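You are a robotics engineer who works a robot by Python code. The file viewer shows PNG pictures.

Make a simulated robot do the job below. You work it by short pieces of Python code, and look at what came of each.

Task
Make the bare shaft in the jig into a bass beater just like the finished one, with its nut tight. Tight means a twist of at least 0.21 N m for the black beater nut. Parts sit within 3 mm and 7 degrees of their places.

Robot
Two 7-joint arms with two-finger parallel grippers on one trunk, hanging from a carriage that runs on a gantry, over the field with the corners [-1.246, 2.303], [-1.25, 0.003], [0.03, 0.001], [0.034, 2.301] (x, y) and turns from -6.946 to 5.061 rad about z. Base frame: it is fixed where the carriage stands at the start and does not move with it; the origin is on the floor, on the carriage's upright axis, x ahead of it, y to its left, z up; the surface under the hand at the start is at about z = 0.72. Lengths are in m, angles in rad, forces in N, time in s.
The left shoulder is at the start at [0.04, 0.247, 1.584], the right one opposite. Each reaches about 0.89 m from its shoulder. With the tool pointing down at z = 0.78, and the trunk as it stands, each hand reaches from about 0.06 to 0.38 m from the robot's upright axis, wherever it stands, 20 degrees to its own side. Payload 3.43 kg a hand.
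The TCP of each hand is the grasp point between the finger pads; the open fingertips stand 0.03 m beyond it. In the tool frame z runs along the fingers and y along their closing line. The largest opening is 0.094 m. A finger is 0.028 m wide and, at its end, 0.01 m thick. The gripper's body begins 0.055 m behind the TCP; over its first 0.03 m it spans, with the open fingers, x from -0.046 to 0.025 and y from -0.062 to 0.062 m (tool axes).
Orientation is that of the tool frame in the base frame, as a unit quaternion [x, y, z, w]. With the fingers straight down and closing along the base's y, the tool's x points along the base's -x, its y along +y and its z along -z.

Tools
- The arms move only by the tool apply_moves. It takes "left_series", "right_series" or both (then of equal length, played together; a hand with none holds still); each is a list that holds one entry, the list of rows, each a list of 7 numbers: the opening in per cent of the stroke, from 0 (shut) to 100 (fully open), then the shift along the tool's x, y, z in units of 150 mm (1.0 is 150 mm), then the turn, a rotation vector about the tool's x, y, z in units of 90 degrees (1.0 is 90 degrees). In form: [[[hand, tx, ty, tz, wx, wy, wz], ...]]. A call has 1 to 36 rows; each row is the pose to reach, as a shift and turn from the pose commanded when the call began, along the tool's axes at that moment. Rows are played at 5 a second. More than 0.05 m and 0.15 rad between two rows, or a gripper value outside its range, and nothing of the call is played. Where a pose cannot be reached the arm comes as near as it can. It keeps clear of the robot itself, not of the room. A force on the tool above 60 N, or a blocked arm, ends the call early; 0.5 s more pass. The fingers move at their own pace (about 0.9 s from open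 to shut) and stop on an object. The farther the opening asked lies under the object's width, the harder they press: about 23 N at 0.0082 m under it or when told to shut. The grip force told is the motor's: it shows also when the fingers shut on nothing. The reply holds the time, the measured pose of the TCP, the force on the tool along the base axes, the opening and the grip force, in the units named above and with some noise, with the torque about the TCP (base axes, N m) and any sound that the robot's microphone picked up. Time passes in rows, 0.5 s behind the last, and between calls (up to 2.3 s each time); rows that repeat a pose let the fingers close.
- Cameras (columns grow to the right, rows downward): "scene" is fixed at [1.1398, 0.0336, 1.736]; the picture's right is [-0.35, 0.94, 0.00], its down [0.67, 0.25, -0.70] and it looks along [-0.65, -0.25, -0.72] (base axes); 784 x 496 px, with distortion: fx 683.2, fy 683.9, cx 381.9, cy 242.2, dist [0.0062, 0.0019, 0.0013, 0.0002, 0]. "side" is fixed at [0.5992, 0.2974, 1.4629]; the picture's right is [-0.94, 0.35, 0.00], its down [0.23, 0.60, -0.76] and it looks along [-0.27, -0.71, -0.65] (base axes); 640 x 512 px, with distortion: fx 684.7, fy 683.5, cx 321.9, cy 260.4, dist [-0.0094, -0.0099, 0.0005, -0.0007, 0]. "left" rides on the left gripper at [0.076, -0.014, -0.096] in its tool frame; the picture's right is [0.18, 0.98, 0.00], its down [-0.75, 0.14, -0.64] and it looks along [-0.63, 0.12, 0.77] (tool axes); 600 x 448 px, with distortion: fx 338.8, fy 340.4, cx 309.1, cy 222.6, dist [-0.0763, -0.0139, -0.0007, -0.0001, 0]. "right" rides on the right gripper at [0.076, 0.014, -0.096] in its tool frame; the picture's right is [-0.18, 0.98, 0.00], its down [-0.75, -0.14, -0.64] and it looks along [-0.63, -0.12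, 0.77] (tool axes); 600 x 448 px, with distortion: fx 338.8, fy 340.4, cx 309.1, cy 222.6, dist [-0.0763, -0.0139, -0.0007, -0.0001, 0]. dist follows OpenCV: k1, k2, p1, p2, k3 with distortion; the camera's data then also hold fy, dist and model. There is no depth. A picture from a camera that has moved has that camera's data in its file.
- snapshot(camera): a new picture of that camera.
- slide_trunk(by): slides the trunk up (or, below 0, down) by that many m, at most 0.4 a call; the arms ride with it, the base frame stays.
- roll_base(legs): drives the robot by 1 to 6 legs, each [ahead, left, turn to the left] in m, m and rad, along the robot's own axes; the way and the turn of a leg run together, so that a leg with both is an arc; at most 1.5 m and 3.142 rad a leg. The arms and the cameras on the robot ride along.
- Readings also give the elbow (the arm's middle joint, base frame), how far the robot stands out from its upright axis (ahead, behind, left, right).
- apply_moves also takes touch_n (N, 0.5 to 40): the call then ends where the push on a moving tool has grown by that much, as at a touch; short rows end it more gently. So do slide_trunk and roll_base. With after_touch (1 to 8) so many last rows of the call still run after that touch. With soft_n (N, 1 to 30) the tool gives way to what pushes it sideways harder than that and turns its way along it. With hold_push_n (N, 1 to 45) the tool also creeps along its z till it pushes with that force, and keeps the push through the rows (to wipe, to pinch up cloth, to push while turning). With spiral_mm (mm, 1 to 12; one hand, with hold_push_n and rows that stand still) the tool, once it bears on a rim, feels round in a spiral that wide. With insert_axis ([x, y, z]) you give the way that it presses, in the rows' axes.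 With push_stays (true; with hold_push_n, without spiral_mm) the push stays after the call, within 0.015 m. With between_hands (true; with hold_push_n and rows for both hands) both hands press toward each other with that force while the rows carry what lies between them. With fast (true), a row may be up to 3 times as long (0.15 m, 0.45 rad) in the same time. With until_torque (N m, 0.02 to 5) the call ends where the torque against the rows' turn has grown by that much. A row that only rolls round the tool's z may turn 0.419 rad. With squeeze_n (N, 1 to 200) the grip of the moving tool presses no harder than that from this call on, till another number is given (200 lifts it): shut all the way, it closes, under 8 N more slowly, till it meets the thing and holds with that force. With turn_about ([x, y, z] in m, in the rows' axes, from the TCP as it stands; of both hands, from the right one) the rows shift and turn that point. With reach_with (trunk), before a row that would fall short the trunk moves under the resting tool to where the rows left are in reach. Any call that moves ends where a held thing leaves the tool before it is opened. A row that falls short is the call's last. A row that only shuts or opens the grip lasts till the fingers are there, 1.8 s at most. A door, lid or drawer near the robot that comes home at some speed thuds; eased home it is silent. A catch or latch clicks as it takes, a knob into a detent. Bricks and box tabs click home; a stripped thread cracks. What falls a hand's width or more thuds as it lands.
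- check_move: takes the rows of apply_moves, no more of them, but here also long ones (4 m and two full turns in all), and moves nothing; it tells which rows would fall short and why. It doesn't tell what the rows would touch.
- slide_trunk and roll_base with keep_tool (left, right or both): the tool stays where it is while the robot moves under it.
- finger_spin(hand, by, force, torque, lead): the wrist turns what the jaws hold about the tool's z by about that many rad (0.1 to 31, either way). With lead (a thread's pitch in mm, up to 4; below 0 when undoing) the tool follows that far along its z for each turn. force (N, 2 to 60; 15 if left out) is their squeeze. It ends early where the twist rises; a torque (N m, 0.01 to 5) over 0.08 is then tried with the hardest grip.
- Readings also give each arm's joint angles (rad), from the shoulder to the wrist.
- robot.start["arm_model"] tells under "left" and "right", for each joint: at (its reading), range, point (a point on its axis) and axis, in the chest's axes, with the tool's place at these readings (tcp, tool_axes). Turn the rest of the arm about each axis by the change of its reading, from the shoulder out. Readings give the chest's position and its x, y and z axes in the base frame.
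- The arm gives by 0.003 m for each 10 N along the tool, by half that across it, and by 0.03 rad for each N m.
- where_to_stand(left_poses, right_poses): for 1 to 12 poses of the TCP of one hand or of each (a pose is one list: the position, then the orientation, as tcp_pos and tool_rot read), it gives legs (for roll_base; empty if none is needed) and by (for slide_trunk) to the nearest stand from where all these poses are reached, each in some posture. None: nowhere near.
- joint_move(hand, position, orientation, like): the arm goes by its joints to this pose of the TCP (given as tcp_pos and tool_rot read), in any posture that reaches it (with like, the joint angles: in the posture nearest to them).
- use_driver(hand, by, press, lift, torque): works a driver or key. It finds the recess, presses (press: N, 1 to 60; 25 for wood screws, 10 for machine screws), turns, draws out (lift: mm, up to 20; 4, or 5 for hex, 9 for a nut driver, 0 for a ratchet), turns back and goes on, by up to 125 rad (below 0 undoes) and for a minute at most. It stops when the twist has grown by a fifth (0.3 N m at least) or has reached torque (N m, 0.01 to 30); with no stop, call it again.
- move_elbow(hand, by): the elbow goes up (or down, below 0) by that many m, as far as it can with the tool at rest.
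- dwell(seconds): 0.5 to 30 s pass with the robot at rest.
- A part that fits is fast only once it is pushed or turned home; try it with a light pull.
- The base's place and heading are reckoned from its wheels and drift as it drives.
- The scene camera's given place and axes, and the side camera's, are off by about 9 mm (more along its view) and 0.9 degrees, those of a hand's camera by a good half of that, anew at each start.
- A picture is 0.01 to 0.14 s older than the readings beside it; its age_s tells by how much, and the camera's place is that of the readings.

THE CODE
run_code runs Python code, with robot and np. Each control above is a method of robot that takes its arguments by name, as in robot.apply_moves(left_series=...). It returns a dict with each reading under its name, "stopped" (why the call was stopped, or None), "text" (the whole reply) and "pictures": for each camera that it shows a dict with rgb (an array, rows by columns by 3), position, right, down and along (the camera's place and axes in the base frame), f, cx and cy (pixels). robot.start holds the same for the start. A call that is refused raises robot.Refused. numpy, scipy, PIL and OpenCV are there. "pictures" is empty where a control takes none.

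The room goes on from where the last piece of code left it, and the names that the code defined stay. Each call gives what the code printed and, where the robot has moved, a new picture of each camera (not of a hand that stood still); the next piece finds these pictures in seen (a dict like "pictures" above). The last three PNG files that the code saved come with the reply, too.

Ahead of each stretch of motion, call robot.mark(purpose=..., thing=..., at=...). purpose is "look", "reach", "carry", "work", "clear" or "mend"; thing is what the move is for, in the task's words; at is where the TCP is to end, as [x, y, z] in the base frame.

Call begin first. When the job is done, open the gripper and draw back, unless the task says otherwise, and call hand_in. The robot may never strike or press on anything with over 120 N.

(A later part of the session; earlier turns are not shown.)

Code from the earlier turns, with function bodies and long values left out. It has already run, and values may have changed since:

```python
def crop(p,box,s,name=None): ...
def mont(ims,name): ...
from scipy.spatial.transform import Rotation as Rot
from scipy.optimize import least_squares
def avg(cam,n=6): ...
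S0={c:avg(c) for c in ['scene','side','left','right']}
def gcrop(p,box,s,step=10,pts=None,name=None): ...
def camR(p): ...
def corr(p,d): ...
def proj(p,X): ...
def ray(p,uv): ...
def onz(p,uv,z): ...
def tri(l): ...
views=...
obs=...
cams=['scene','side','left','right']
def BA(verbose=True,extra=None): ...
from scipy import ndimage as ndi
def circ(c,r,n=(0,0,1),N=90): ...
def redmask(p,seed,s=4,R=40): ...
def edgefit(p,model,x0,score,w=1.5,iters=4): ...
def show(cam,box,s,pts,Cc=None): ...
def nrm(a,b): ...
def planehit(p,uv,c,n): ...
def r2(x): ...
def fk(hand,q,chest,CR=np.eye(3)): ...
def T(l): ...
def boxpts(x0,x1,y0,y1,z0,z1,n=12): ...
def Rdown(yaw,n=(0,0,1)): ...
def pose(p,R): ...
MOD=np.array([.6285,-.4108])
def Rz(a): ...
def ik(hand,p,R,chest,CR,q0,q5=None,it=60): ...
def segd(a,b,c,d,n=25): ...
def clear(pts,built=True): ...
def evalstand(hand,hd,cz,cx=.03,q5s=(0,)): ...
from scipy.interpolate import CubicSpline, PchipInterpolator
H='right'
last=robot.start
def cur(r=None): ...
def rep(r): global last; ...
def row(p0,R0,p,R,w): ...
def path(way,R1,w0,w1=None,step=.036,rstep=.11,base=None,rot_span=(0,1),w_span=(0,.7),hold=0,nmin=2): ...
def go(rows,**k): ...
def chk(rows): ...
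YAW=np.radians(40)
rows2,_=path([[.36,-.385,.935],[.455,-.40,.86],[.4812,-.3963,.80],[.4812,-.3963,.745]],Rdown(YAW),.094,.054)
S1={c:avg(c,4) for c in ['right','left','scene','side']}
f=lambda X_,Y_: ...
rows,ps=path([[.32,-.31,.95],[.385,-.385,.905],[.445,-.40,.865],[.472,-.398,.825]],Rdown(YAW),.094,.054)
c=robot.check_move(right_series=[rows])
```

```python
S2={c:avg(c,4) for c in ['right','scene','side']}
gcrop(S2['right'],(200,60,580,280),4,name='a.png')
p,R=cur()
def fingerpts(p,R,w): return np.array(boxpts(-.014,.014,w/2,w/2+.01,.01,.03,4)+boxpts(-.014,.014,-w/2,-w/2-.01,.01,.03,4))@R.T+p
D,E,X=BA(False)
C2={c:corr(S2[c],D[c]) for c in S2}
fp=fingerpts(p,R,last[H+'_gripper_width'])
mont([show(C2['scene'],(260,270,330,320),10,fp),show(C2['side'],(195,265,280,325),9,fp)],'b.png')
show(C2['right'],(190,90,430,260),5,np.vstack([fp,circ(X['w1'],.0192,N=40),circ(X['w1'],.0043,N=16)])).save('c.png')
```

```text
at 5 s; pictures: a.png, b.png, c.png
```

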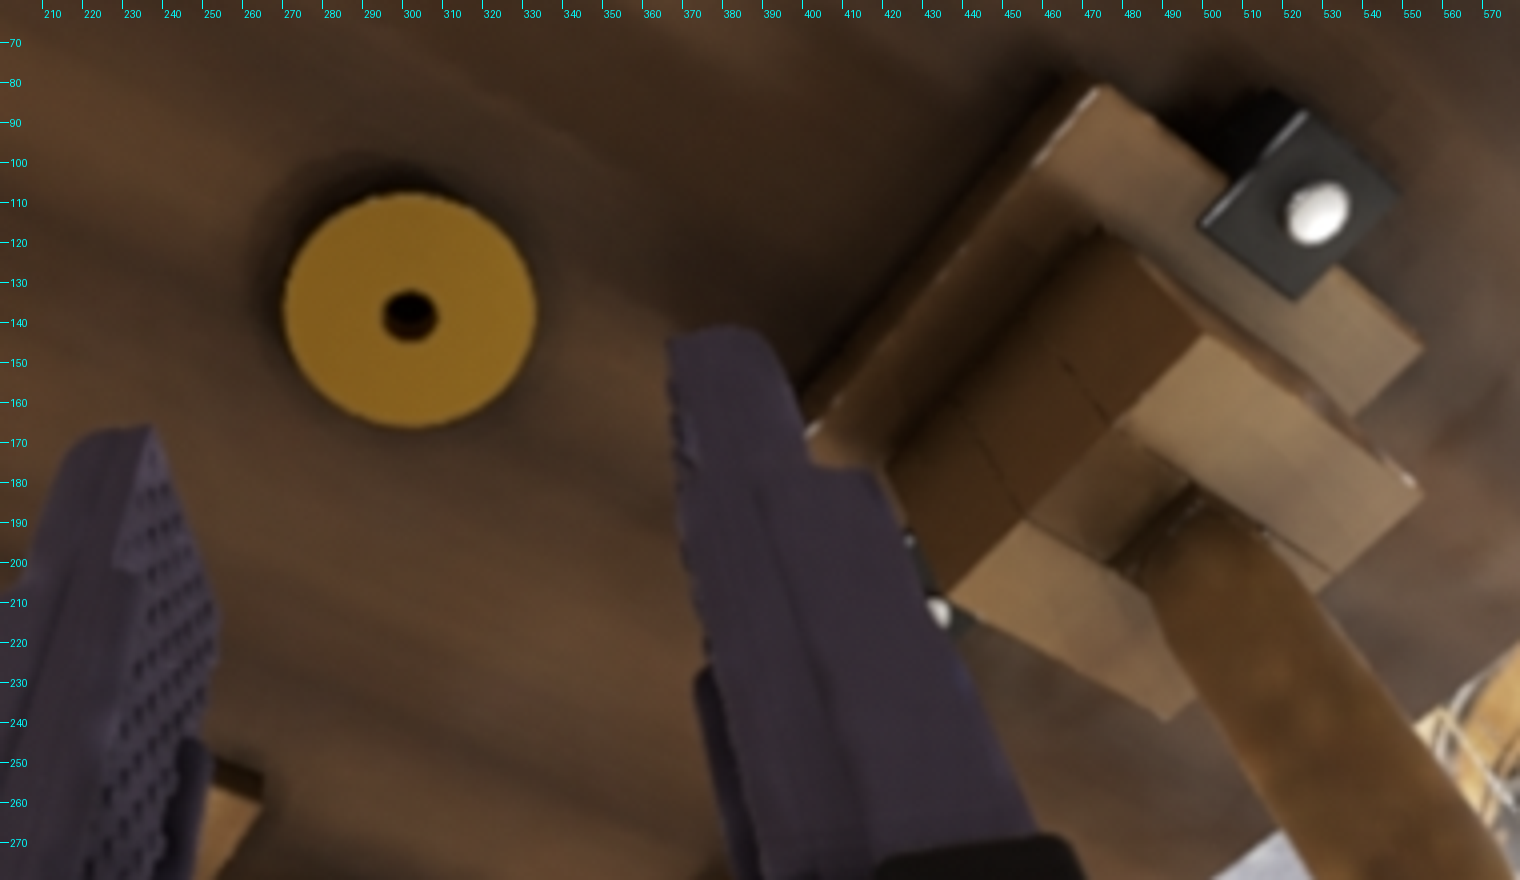

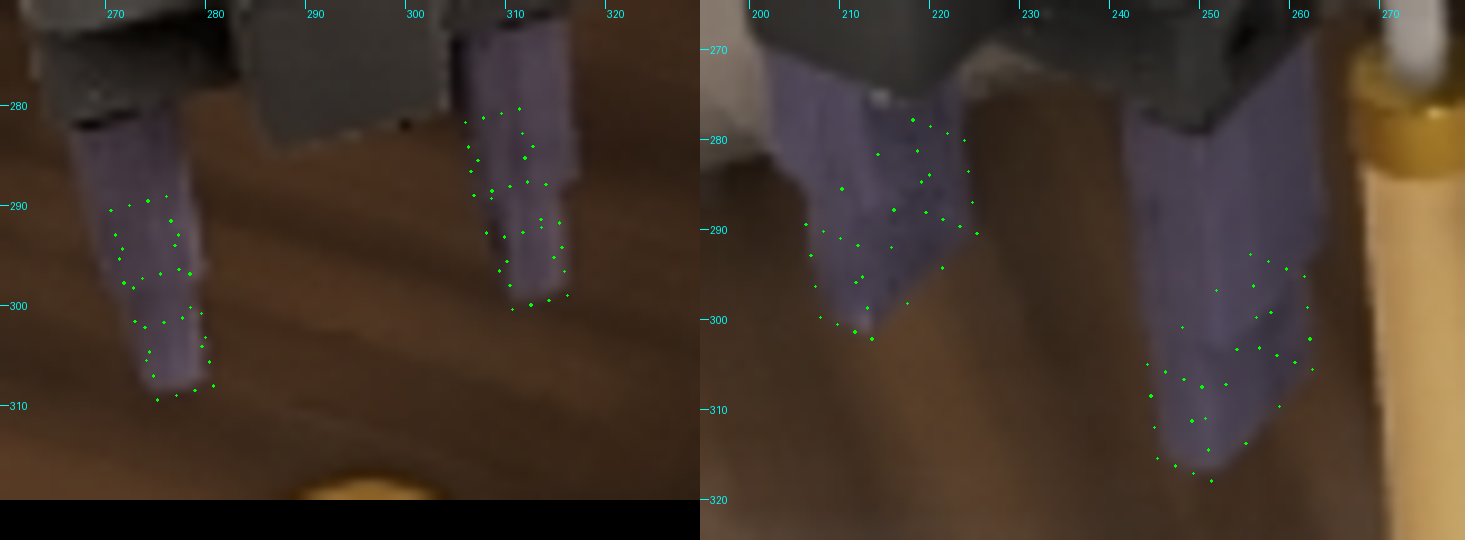

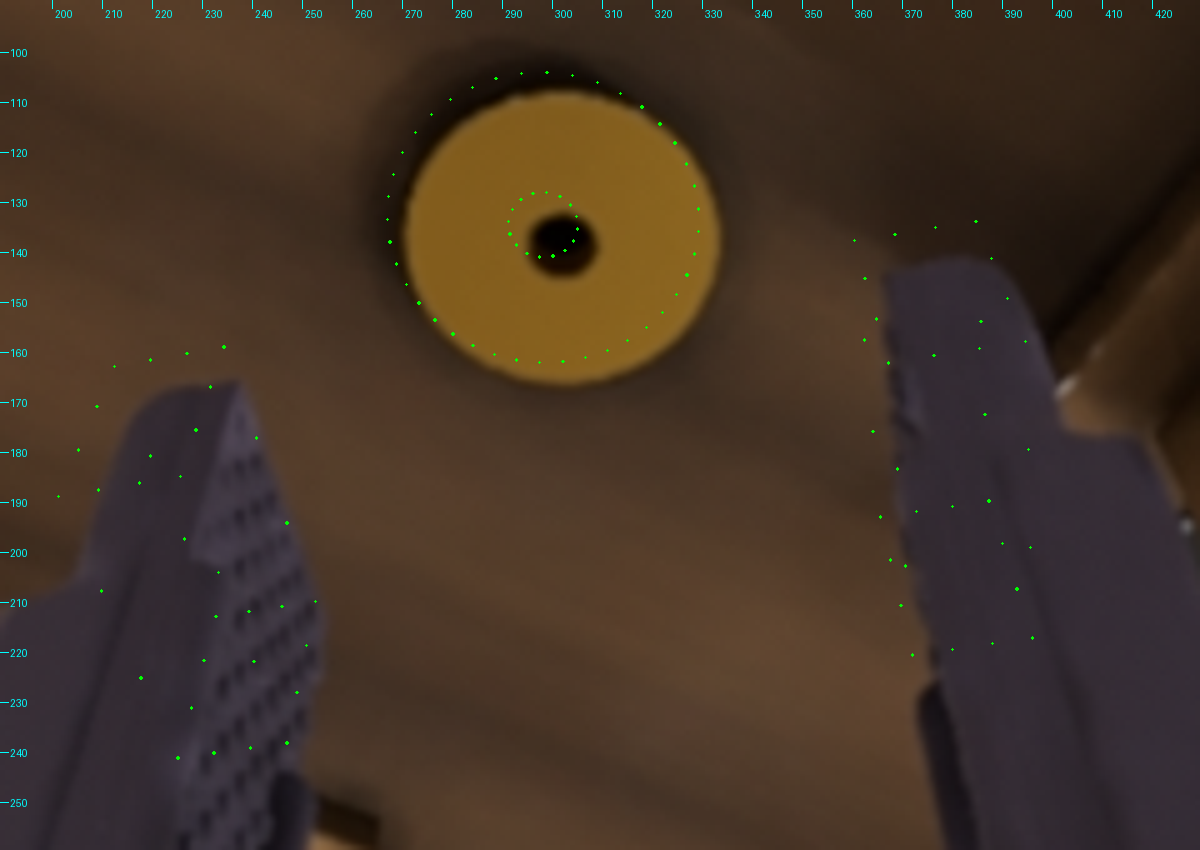

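```python
def intool(pic,p,R): return R.T@(pic['position']-p), R.T@camR(pic)
p0_,R0_=cur(robot.start)
print(intool(S0['right'],p0_,R0_)); print(intool(S2['right'],*cur()))
r=robot.snapshot(camera='right');print(r['text']);print(intool(r['pictures']['right'],*cur()))
mont([gcrop(S1['right'],(170,160,235,235),9),gcrop(S1['right'],(400,125,450,215),8)],'a.png')
```

```text
(array([ 0.0785,  0.0142, -0.0972]), array([[-0.1864, -0.7549, -0.6288],
       [ 0.9825, -0.143 , -0.1196],
       [ 0.0004, -0.6401,  0.7683]]))
(array([ 0.0781,  0.0147, -0.0981]), array([[-0.1821, -0.7543, -0.6308],
       [ 0.9833, -0.1414, -0.1147],
       [-0.0027, -0.6411,  0.7674]]))
taken
(array([ 0.0781,  0.0147, -0.0981]), array([[-0.1821, -0.7543, -0.6308],
       [ 0.9833, -0.1414, -0.1147],
       [-0.0027, -0.6411,  0.7674]]))
at 5 s; pictures: a.png
```

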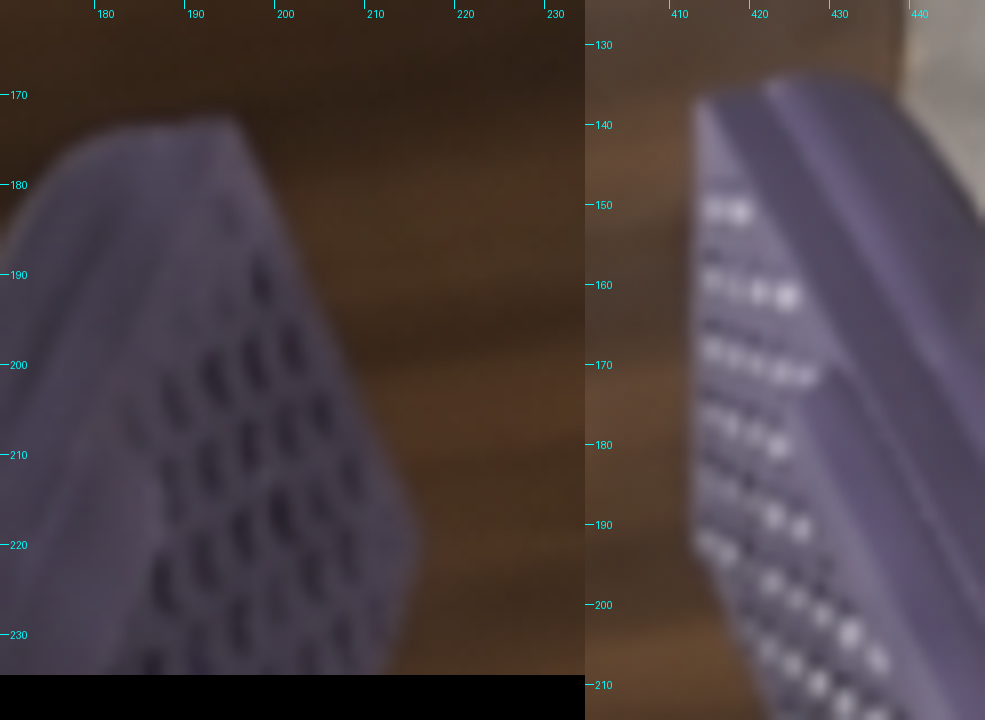

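```python
MOUNT=[intool(S0['right'],p0_,R0_),intool(S2['right'],*cur()),intool(S1['right'],np.array([0.2567,-0.2961,0.9816]),Rot.from_quat([-0.001,1,0,0.001]).as_matrix())]
def mount():
    return np.mean([m[0] for m in MOUNT],0),Rot.from_matrix(np.array([m[1] for m in MOUNT])).mean().as_matrix()
def toolcam(Dr=None):
    mp_,mR=mount();q=dict(S0['right']);q['position']=mp_;q['right'],q['down'],q['along']=mR.T
    return corr(q,D['right'] if Dr is None else Dr)
def toolpose(pic):
    mp_,mR=mount();R=camR(pic)@mR.T;return pic['position']-R@mp_,R
views['right2']=('right',S2['right'])
f=lambda X_,Y_:(X_/4+199.5,Y_/4+59.5)
obs['right2']=dict(w1=f(410,316),scM=f(1318,213),jMM=f(1102,84),jMP=f(1425,348),bMM=f(1203,333),bMP=f(1425,494),bPM=f(946,597),bPP=f(1166,721),mMP=f(264,803))
FT=[((1,-.047),(195.5,172.3)),((-1,-.047),(216.3,219)),((1,.047),(413.3,136.8)),((-1,.047),(412.7,192)),((1,-.0271),(237.3,165.3)),((-1,-.0271),(254.3,212)),((1,.0271),(366,143.7))]
def extra(D,X):
    tc=toolcam(D['right'])
    return np.concatenate([(proj(tc,[s*.0135,y,.03])[0]-uv)/1.0 for (s,y),uv in FT])
D,E,X=BA(extra=extra)
print(extra(D,X).round(1)); print(toolcam()['position']);print(toolpose(S2['right']),cur())
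```

```text
scene [-0.0004  0.0014  0.0027  0.0029 -0.0091 -0.0092]
side [ 0.0056  0.0055 -0.0011  0.0018 -0.0074  0.0031]
left [-0.0019 -0.     -0.0029 -0.0017 -0.0028  0.0001]
right [ 0.0006 -0.0028 -0.0016 -0.0004  0.0098 -0.0045]
scene0 rms 0.27 {}
side0 rms 0.36 {'mMP': array([0.2, 2. ])}
right0 rms 0.28 {'collar': array([-0. ,  1.1])}
left0 rms 0.32 {}
right1 rms 0.27 {}
right2 rms 0.16 {}
{'bMM': [0.4155, -0.3143, 0.7647], 'bMP': [0.4152, -0.2646, 0.7646], 'bPM': [0.4647, -0.3143, 0.7651], 'bPP': [0.465, -0.2644, 0.7648], 'big': [0.2592, -0.4385, 0.76], 'collar': [0.4394, -0.2889, 0.9275], 'jMM': [0.4006, -0.3288, 0.7286], 'jMP': [0.401, -0.2499, 0.7284], 'jPM': [0.479, -0.3295, 0.7286], 'jPP': [0.4789, -0.2493, 0.7288], 'mMM': [0.5893, -0.4483, 0.7284], 'mMP': [0.5896, -0.3692, 0.7284], 'mPM': [0.6677, -0.4488, 0.7286], 'mPP': [0.6679, -0.3706, 0.7287], 'nMM': [0.6048, -0.4334, 0.7649], 'nMP': [0.6044, -0.3844, 0.7648], 'nPM': [0.6536, -0.4338, 0.7647], 'nPP': [0.6525, -0.3838, 0.7652], 'oMM': [0.5397, -0.2674, 0.7245], 'oMP': [0.54, -0.2121, 0.7249], 'oPM': [0.6782, -0.2676, 0.7247], 'oPP': [0.6777, -0.2124, 0.7248], 'peg1': [0.5731, -0.2405, 0.7478], 'peg2': [0.6446, -0.241, 0.7467], 'scM': [0.3961, -0.2897, 0.7338], 'scP': [0.4838, -0.2901, 0.7337], 'small': [0.3112, -0.3589, 0.7598], 'tip': [0.4387, -0.2896, 0.9939], 'w1': [0.482, -0.395, 0.7263], 'w2': [0.5974, -0.2419, 0.7382], 'white': [0.2214, -0.2406, 0.7598]}
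[-0.6 -0.1 -0.2  0.4  0.  -0.2 -0.2 -1.4  1.  -0.5  1.1  1.6 -1.2  0.4]
[ 0.0809  0.0151 -0.097 ]
(array([ 0.47  , -0.3984,  0.8237]), array([[-0.7668, -0.6419,  0.001 ],
       [-0.6419,  0.7668, -0.0019],
       [ 0.0004, -0.0021, -1.    ]])) (array([ 0.4709, -0.3993,  0.8231]), array([[-0.7686, -0.6397,  0.0014],
       [-0.6397,  0.7686, -0.0038],
       [ 0.0014, -0.0038, -1.    ]]))
at 5 s; pictures: none, as the robot has not moved
```

```python
CMD=ps[-1]
rows,ps=path([[.4815,-.3955,.785],[.4825,-.395,.7515]],Rdown(YAW),.054,.05,step=.02,base=CMD)
r=go(rows);CMD=ps[-1]
def state():
    pic=robot.snapshot(camera=H)['pictures'][H];p,R=toolpose(pic)
    print('cam-tcp',p,'tilt',Rot.from_matrix(R@CMD[1].T).as_rotvec(),'cmd',CMD[0])
    pts,axs,t,Rt=fk(H,last[H+'_joint angles'],np.array(last['chest position']),np.array(last['chest axes']).T);print('clear',clear(pts,False))
    return p,R
state()
S3=avg('right',4);pc=corr(S3,D['right'])
show(pc,(190,110,430,270),5,np.vstack([circ(X['w1'],.0192,N=40),circ(X['w1'],.0043,N=16)])).save('a.png')
```

```text
stopped: None
time_s: 6.7
right_tcp_pos: [0.4822, -0.3961, 0.7505]
right_tool_rot: [-0.34, 0.94, -0.001, 0.0]
right_force: [0.4, -0.8, 0.6]
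right_torque: [0.01, -0.02, 0.02]
right_gripper_width: 0.0503
right_finger_force: 0.1
right_joint angles: [0.377, 0.161, 0.248, 0.681, -0.11, -1.08, -0.888]
right_elbow: [0.1917, -0.3059, 1.1374]
right joints allow a turn about the tool's z of: [5.411, -3.316]
robot x, y, heading: [0.0009, 0.0025, 0.0]
chest position: [-0.0003, 0.0009, 1.4363]
cam-tcp [ 0.4822 -0.396   0.7499] tilt [-0.0029 -0.0026 -0.0026] cmd [ 0.4825 -0.395   0.7515]
clear (np.float64(0.03894080856881112), 'pin')
at 7 s; pictures: scene, right, side, a.png
```

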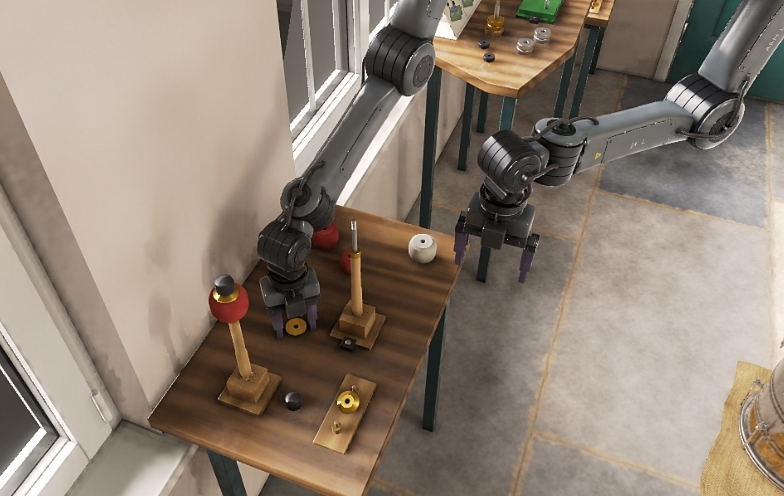

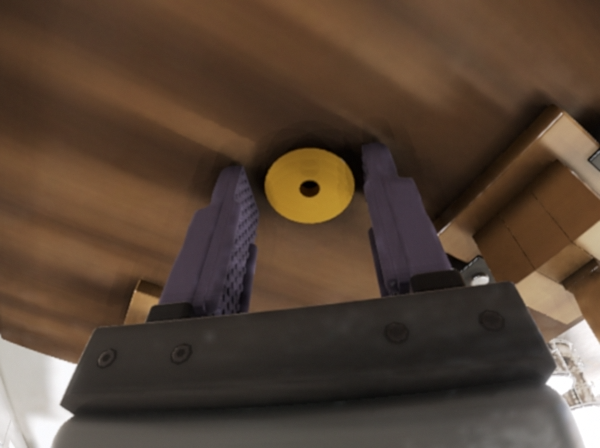

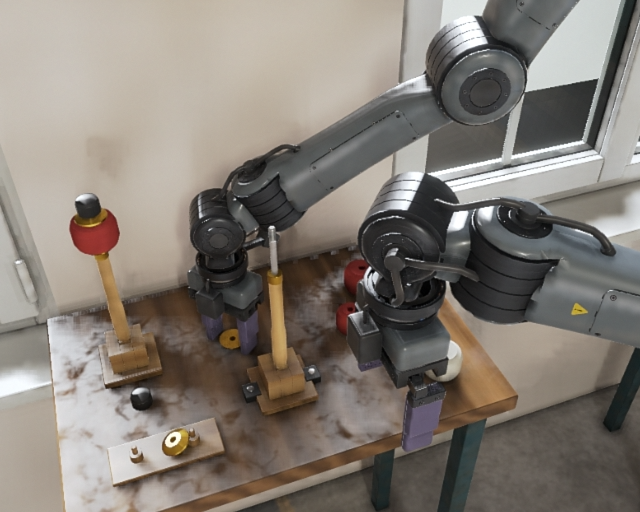

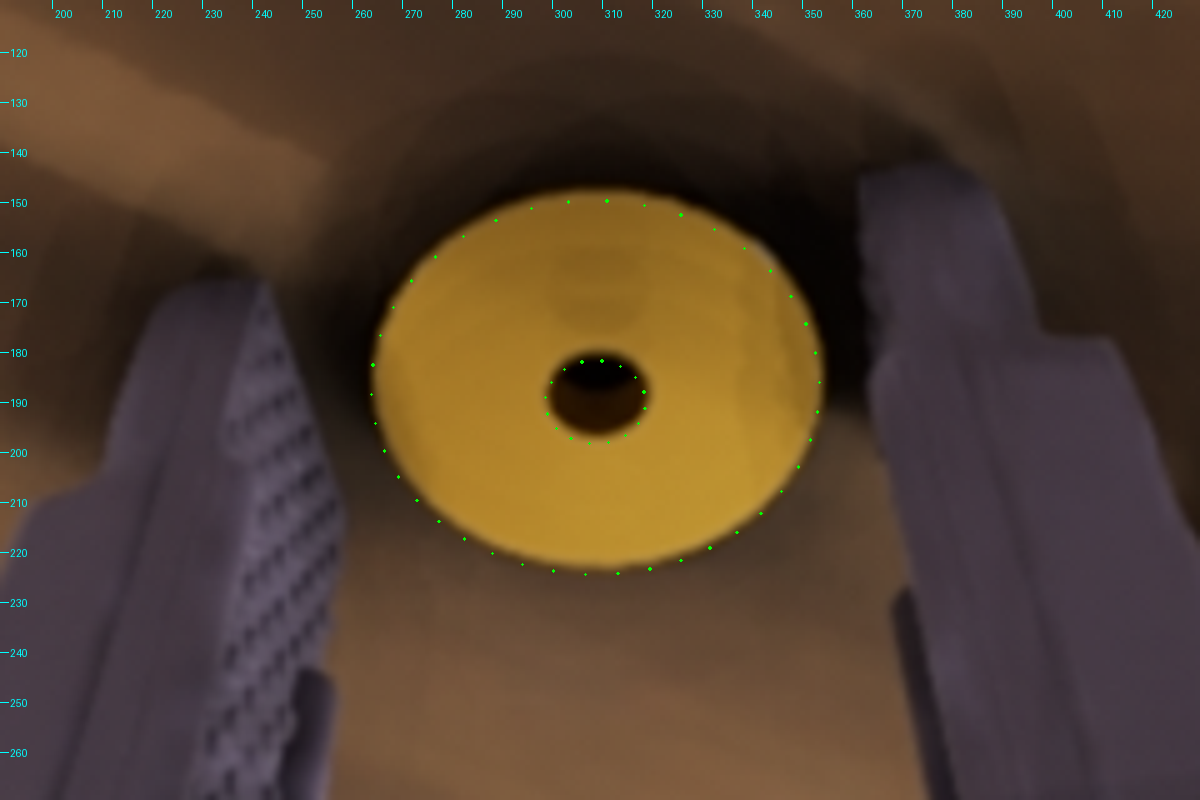

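```python
def grip(w,n=1,**k): return go([[float(w/.094*100),0,0,0,0,0,0]]*n,**k)
r=grip(0.0,1)
def edges(pic,q,nrm_,fn,L=3.0):
    """subpixel edge along normals; fn maps rgb to a value high inside"""
    im=fn(pic['rgb'].astype(np.float32));t=np.arange(-L,L+.01,.25)
    xs=q[:,None,0]+nrm_[:,None,0]*t;ys=q[:,None,1]+nrm_[:,None,1]*t
    v=ndi.map_coordinates(im,[ys,xs],order=3,mode='nearest');g=-np.gradient(ndi.gaussian_filter1d(v,2,axis=1),axis=1)
    k=g.argmax(1);k1=np.clip(k,1,len(t)-2);i=np.arange(len(q))
    a,b,c=g[i,k1-1],g[i,k1],g[i,k1+1];off=np.clip((a-c)/(2*(a-2*b+c)-1e-9),-1,1)
    return q+nrm_*(t[k1]+off*.25)[:,None],b*(k==k1)
def normals(q):
    t=np.roll(q,-1,0)-np.roll(q,1,0);n=np.c_[t[:,1],-t[:,0]];n/=np.linalg.norm(n,axis=1)[:,None]
    return n*np.sign(np.sum(n*(q-q.mean(0))))
gold=lambda a:(a[...,0]+a[...,1])/2-a[...,2]*.7
def fitdisc(pic,c,n,r,fn=gold,L=4,fixr=True,hole=None):
    x=np.r_[c,n[0]/n[2],n[1]/n[2],r]
    for it,Li in enumerate([L,2.5,2]):
        q=proj(pic,circ(x[:3],x[5],nrm(*x[3:5]),120));e,g=edges(pic,q,normals(q),fn,Li);e=e[g>.4*np.median(g)]
        if hole:
            q=proj(pic,circ(x[:3],hole,nrm(*x[3:5]),40));eh,g=edges(pic,q,-normals(q),fn,Li);eh=eh[g>.4*np.median(g)]
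        def res(y):
            n_=nrm(*y[3:5]);o=[(np.linalg.norm(planehit(pic,e,y[:3],n_)-y[:3],axis=1)-y[5])*2400,[(y[5]-r)*(1e6 if fixr else 1)]]
            if hole:
                d=np.linalg.norm(planehit(pic,eh,y[:3],n_)-y[:3],axis=1);o.append((d-d.mean())*2400)
            return np.concatenate(o)
        s=least_squares(res,x,loss='cauchy',f_scale=.4,x_scale=[.001]*3+[.03,.03,.001]);x=s.x
    return x[:3],nrm(*x[3:5]),x[5],np.median(abs(s.fun))
def inhand(pic):
    q=toolcam();q['rgb']=pic['rgb'];return q
print('before',fitdisc(inhand(S3),[0,0,.024],[0,0,1],.0193,hole=.0045))
S4=avg('right',4);fw=fitdisc(inhand(S4),[0,0,.024],[0,0,1],.0193,hole=.0045);print('held',fw)
show(inhand(S4),(220,120,400,250),6,np.vstack([circ(fw[0],fw[2],fw[1],60),circ(fw[0],.0045,fw[1],20)])).save('a.png')
```

```text
stopped: None
time_s: 7.9
right_tcp_pos: [0.4812, -0.396, 0.7509]
right_tool_rot: [-0.34, 0.94, -0.001, 0.0]
right_force: [-0.5, 0.3, -0.4]
right_mean force: [0.3, -0.11, -0.29]
right_torque: [-0.02, 0.03, 0.0]
right_gripper_width: 0.0377
right_finger_force: 23.1
right_joint angles: [0.374, 0.159, 0.248, 0.686, -0.11, -1.082, -0.887]
right_elbow: [0.1912, -0.3072, 1.136]
right joints allow a turn about the tool's z of: [5.411, -3.316]
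robot x, y, heading: [0.0009, 0.0025, 0.0]
chest position: [-0.0003, 0.0009, 1.4363]
before (array([0.    , 0.0014, 0.0241]), array([0.0035, 0.0014, 1.    ]), np.float64(0.019299999814622913), np.float64(0.13663928347082688))
held (array([-0.0006,  0.    ,  0.0248]), array([-0.0136,  0.0006,  0.9999]), np.float64(0.01929999969116195), np.float64(0.18182132966277215))
at 8 s; pictures: scene, right, side, a.png
```

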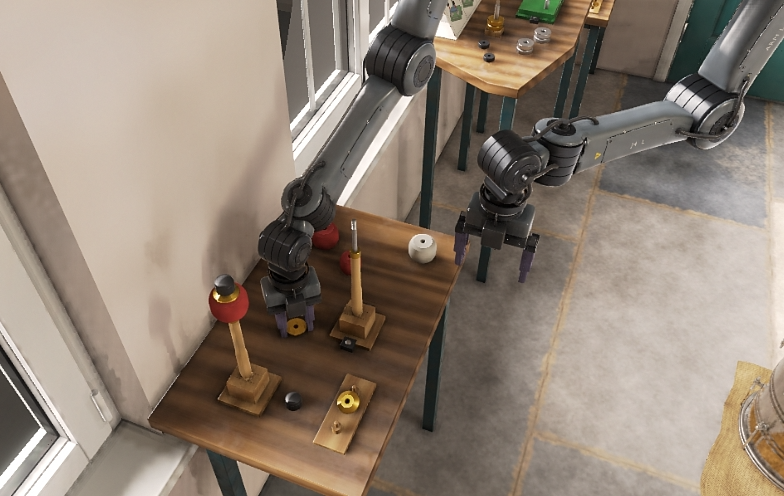

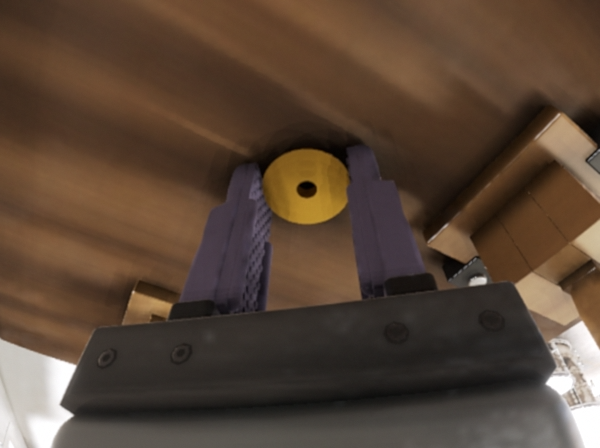

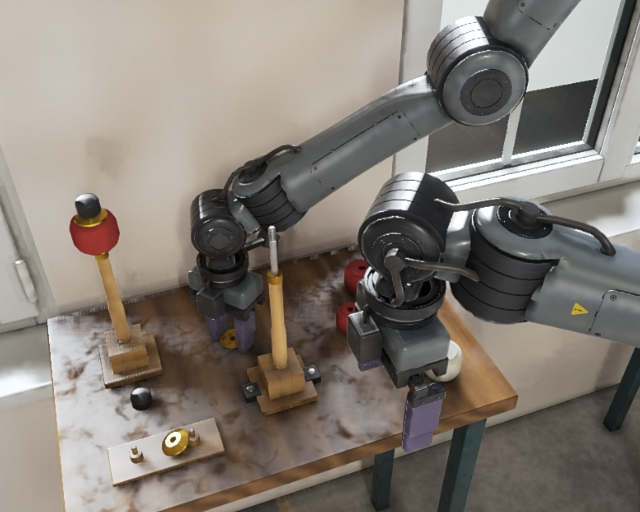

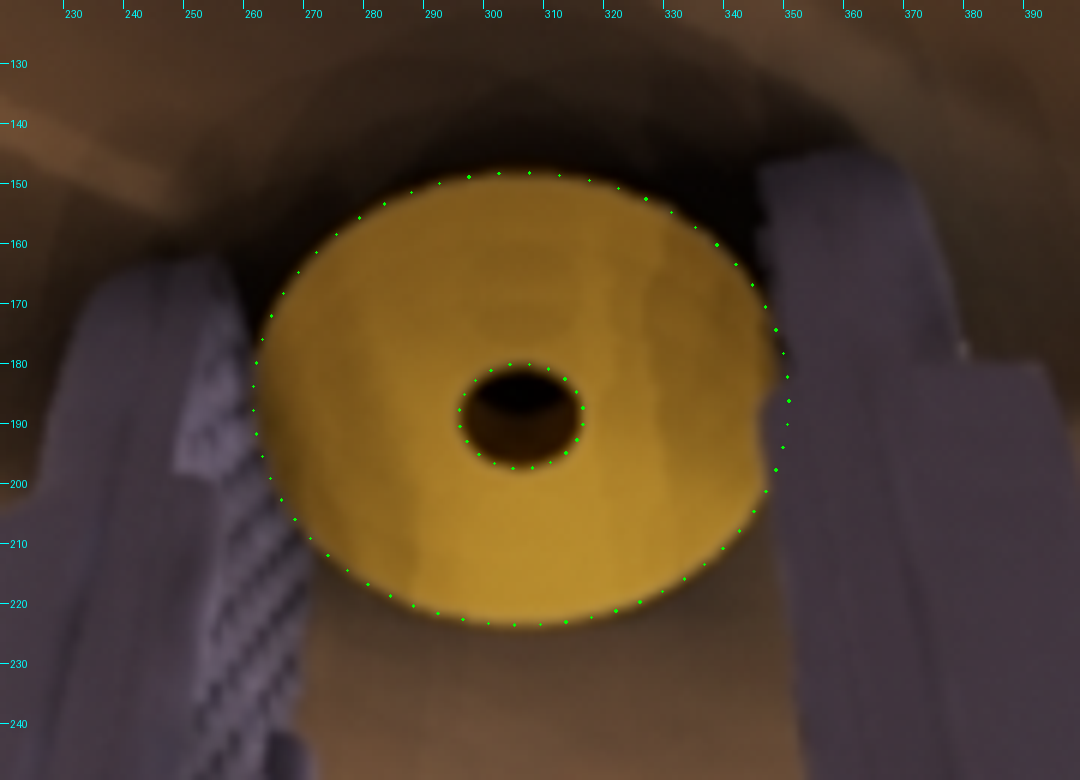

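```python
robot.mark(purpose='carry',thing='lower washer',at=[.4388,-.2895,.959])
r=rep(robot.slide_trunk(by=.08))
p,R=toolpose(robot.snapshot(camera=H)['pictures'][H]);print(p)
CMD=(CMD[0]+[0,0,.08],CMD[1])
rows,ps=path([[.478,-.39,.95],[.468,-.362,1.03],[.451,-.318,1.048],[.4388,-.2893,1.037]],Rdown(YAW),0,base=CMD,step=.032)
c=robot.check_move(right_series=[rows]);print(c['text'],len(rows))
if 'every row' in c['text']:
    r=go(rows);CMD=ps[-1];state()
```

```text
stopped: None
time_s: 9.4
right_tcp_pos: [0.4803, -0.3957, 0.8295]
right_tool_rot: [-0.34, 0.94, -0.001, 0.0]
right_force: [0.4, 0.0, 0.2]
right_torque: [0.02, -0.02, 0.0]
right_gripper_width: 0.0377
right_finger_force: 22.9
right_joint angles: [0.372, 0.154, 0.257, 0.689, -0.094, -1.086, -0.906]
right_elbow: [0.1893, -0.3053, 1.2154]
robot x, y, heading: [0.0009, 0.0025, 0.0]
chest position: [-0.0002, 0.0021, 1.5158]
[ 0.482  -0.3959  0.8289]
every row is in reach 12
stopped: None
time_s: 12.2
right_tcp_pos: [0.4386, -0.2889, 1.0346]
right_tool_rot: [-0.34, 0.94, -0.002, 0.0]
right_force: [0.0, -0.2, -0.7]
right_torque: [0.0, -0.03, 0.03]
right_gripper_width: 0.0377
right_finger_force: 22.9
right_joint angles: [0.033, -0.026, 0.162, 1.761, -0.157, -1.791, -0.703]
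right_elbow: [0.0824, -0.2404, 1.1776]
right joints allow a turn about the tool's z of: [0.349, -2.618]
robot x, y, heading: [0.0009, 0.0025, 0.0]
chest position: [0.0, 0.0021, 1.5159]
cam-tcp [ 0.4375 -0.2878  1.0362] tilt [-0.0023 -0.0026 -0.0027] cmd [ 0.4388 -0.2893  1.037 ]
clear (np.float64(0.11926380952493872), 'pin')
at 12 s; pictures: scene, right, left, side
```

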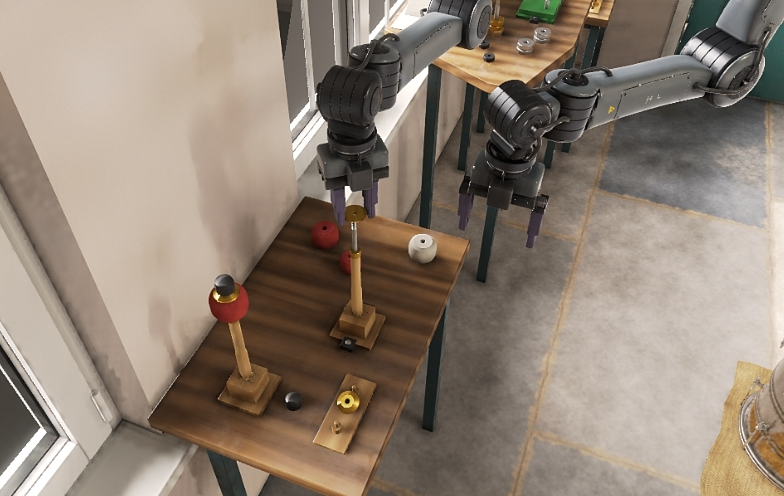

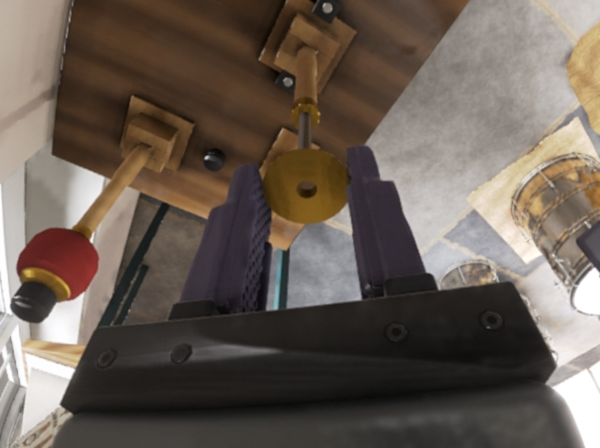

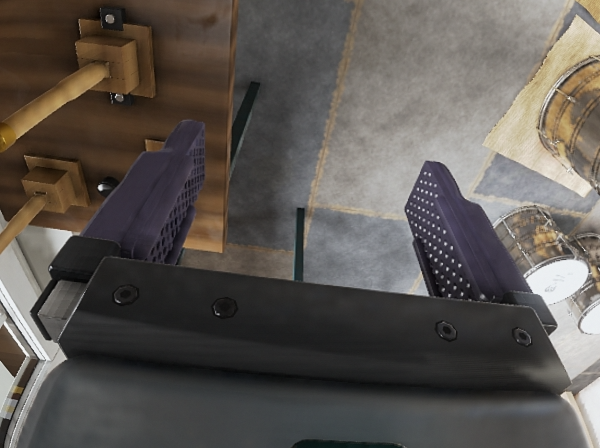

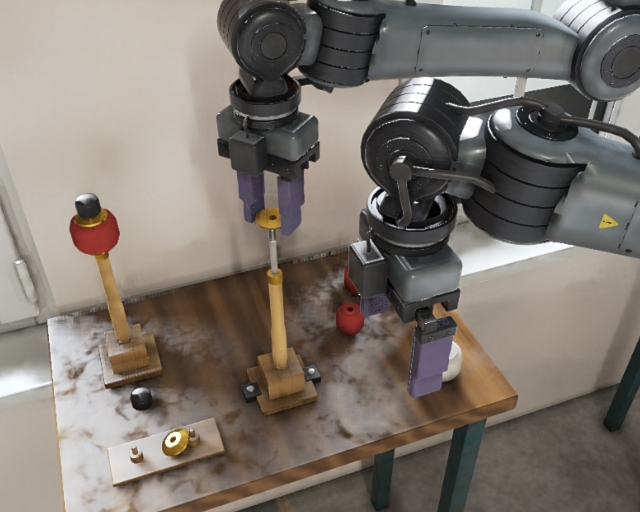

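```python
S5={c:avg(c,6) for c in ['right','scene','side']}
MOUNT.append(intool(S5['right'],*cur()))
C={c:corr(S0[c],D[c]) for c in cams};C5={c:corr(S5[c],D[c]) for c in S5}
axis=np.array([X['collar']+(X['tip']-X['collar'])*t for t in np.linspace(-.2,1.5,18)])
mont([show(C5['scene'],(333,198,378,258),14,axis),show(C5['side'],(248,200,298,285),11,axis)],'a.png')
show(C5['right'],(245,0,375,235),5.5,np.vstack([axis,circ(X['collar'],.0093,N=30)])).save('b.png')
show(C5['right'],(0,80,240,335),5,np.vstack([circ([*MOD,.977],.0193,N=40),circ([*MOD,.9175],.0093,N=30)])).save('c.png')
print(fitdisc(inhand(S5['right']),[0,0,.024],[0,0,1],.0193,hole=.0045))
```

```text
(array([-0.0025,  0.    ,  0.0276]), array([-0.0418, -0.0853,  0.9955]), np.float64(0.019299999500933265), np.float64(0.3723280844757426))
at 12 s; pictures: a.png, b.png, c.png
```

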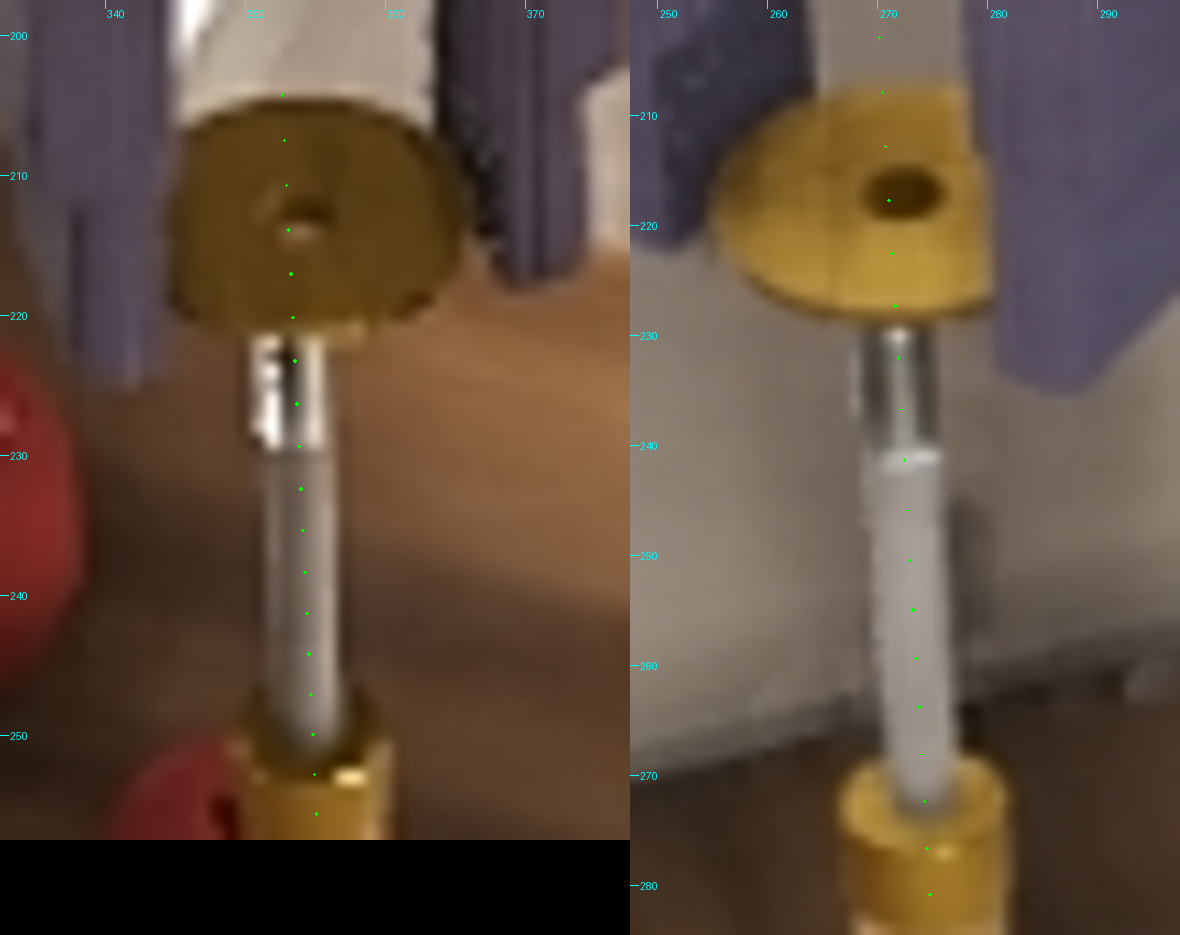

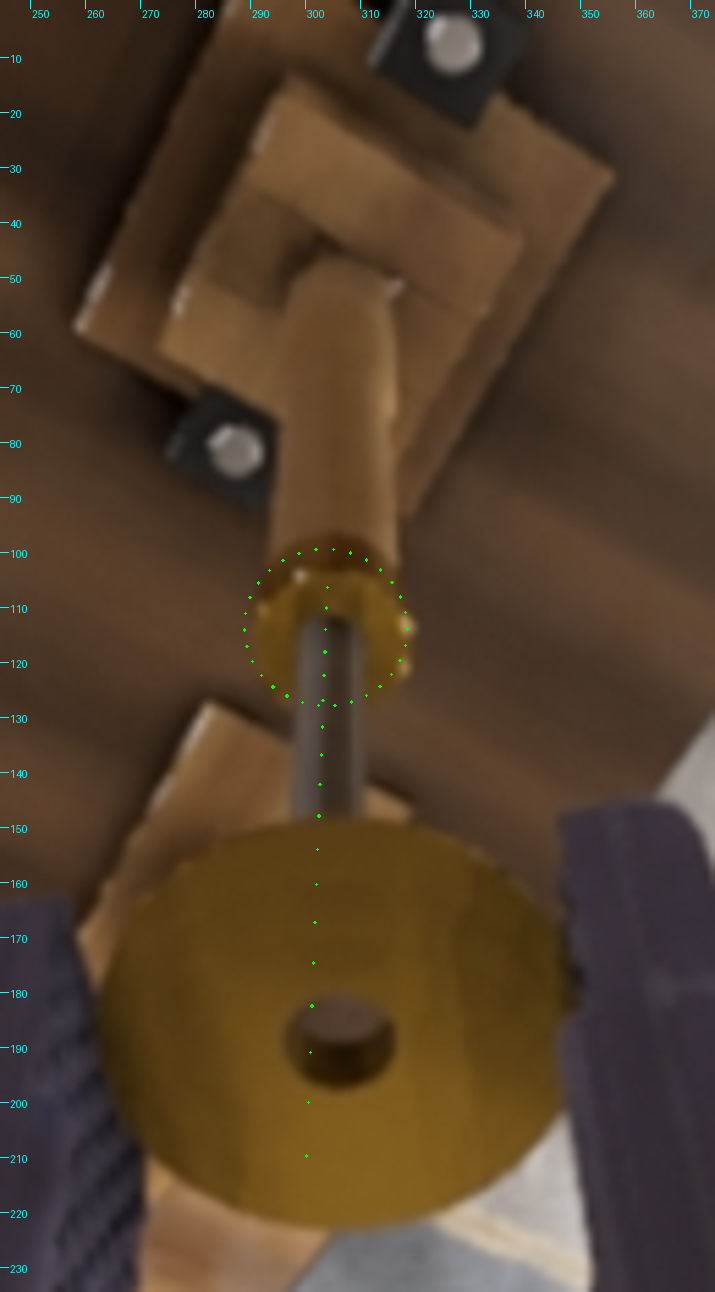

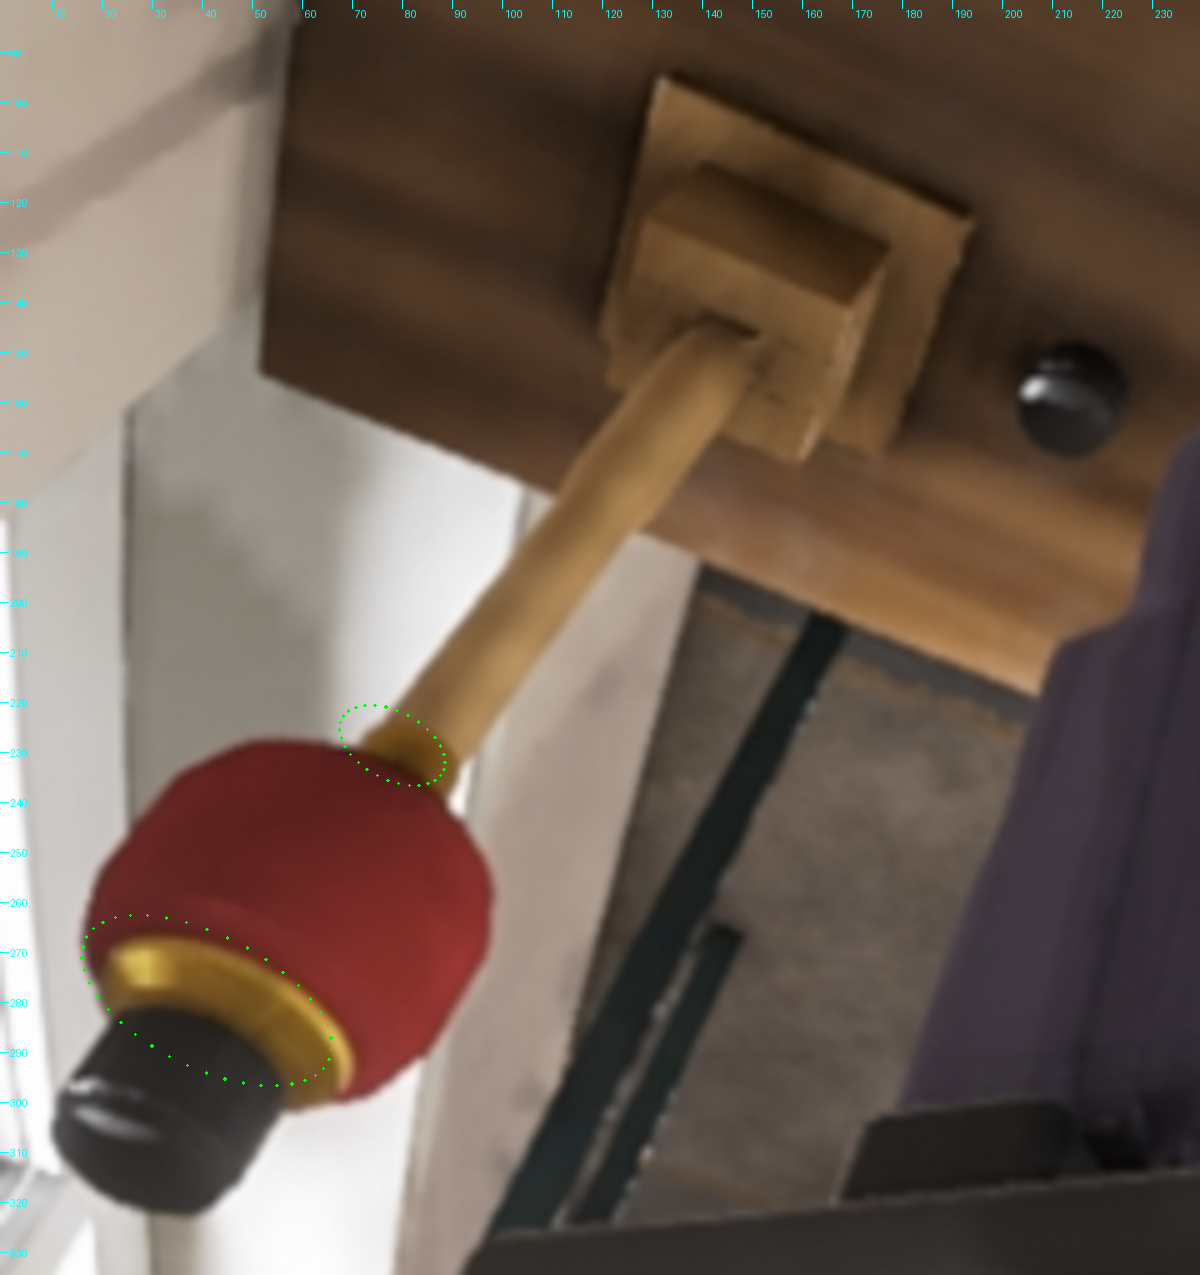

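```python
def midline(pic,ys,xc,hw,L=2.5):
    im=pic['rgb'].astype(np.float32);out=[]
    for y in ys:
        x0=xc(y);e=[]
        for s in(-1,1):
            t=np.arange(-L,L+.01,.1);xs=x0+s*hw(y)+t
            v=np.stack([np.mean([ndi.map_coordinates(im[...,c],[np.full_like(xs,y+dy),xs],order=3) for dy in(-1,0,1)],0) for c in range(3)],1)
            g=np.linalg.norm(np.gradient(v,axis=0),axis=1)**2;k=g.argmax();m=(abs(t-t[k])<.8);e.append((xs[m]*g[m]).sum()/g[m].sum())
        out.append((y,(e[0]+e[1])/2,e[1]-e[0]))
    return np.array(out)
def axx(pic,cam):
    q=proj(pic,np.array([X['collar']+(X['tip']-X['collar'])*t for t in np.linspace(-2.5,1.6,40)]));o=q[:,1].argsort()
    return lambda y:np.interp(y,q[o,1],q[o,0])
for cam,pic,ys,hw in [('scene',C['scene'],range(222,247,3),2.6),('side',C['side'],range(231,266,3),3.5),('right',C5['right'],list(range(130,148,3)),6.5),('right',C5['right'],list(range(60,96,6)),10.5)]:
    a=axx(pic,cam);m=midline(pic,ys,a,lambda y:hw)
    print(cam,[(int(y),round(x-a(y),2),round(w,1)) for y,x,w in m])
def blob(pic,uv,r,dark=True):
    im=pic['rgb'].astype(float).sum(2);Y,Xx=np.mgrid[:im.shape[0],:im.shape[1]];d=np.hypot(Xx-uv[0],Y-uv[1])
    bg=np.median(im[(d>r)&(d<r+1.5)]);w=np.clip((bg-im) if dark else im-bg,0,None)*(d<=r);w=np.clip(w-.2*w.max(),0,None)
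    return np.array([(w*Xx).sum(),(w*Y).sum()])/w.sum()
hs=blob(C5['side'],(272.4,217.1),5);hc=blob(C5['scene'],(354.2,213),3.5);print(hs,hc,hs[0]-axx(C5['side'],0)(hs[1]),hc[0]-axx(C5['scene'],0)(hc[1]))
W=tri([(C5['side'],hs),(C5['scene'],(354.2,213.1))]);print('washer',W,'tip',X['tip'],X['collar'])
p,R=toolpose(S5['right']);print('by arm',p+R@fw[0]); print('hand cam axis at hole row',axx(C5['right'],0)(189))
```

```text
scene [(222, np.float64(-0.43), np.float64(5.3)), (225, np.float64(-0.32), np.float64(1.6)), (228, np.float64(-0.27), np.float64(4.6)), (231, np.float64(-0.05), np.float64(5.1)), (234, np.float64(-0.11), np.float64(5.1)), (237, np.float64(-0.25), np.float64(5.1)), (240, np.float64(-0.37), np.float64(5.1)), (243, np.float64(-0.51), np.float64(5.1)), (246, np.float64(0.75), np.float64(2.4))]
side [(231, np.float64(0.0), np.float64(2.5)), (234, np.float64(-1.04), np.float64(4.7)), (237, np.float64(-1.08), np.float64(4.9)), (240, np.float64(0.89), np.float64(4.4)), (243, np.float64(-0.47), np.float64(7.0)), (246, np.float64(-0.54), np.float64(7.3)), (249, np.float64(0.01), np.float64(6.2)), (252, np.float64(0.0), np.float64(6.3)), (255, np.float64(-0.08), np.float64(6.6)), (258, np.float64(-0.34), np.float64(6.7)), (261, np.float64(-0.1), np.float64(6.4)), (264, np.float64(-0.04), np.float64(6.3))]
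right [(130, np.float64(0.17), np.float64(10.0)), (133, np.float64(0.1), np.float64(10.4)), (136, np.float64(-0.05), np.float64(10.9)), (139, np.float64(0.24), np.float64(10.7)), (142, np.float64(0.23), np.float64(10.9)), (145, np.float64(1.53), np.float64(13.5))]
right [(60, np.float64(1.11), np.float64(19.0)), (66, np.float64(0.24), np.float64(21.6)), (72, np.float64(1.4), np.float64(19.8)), (78, np.float64(0.24), np.float64(20.3)), (84, np.float64(-0.55), np.float64(24.3)), (90, np.float64(0.6), np.float64(22.6))]
[272.3986 217.1369] [354.8736 212.5863] 1.398164888027054 1.8125328949819277
washer [ 0.4373 -0.2884  1.0085] tip [ 0.4387 -0.2896  0.9939] [ 0.4394 -0.2889  0.9275]
by arm [ 0.4382 -0.2877  1.011 ]
hand cam axis at hole row 301.0187506797449
at 12 s; pictures: none, as the robot has not moved
```

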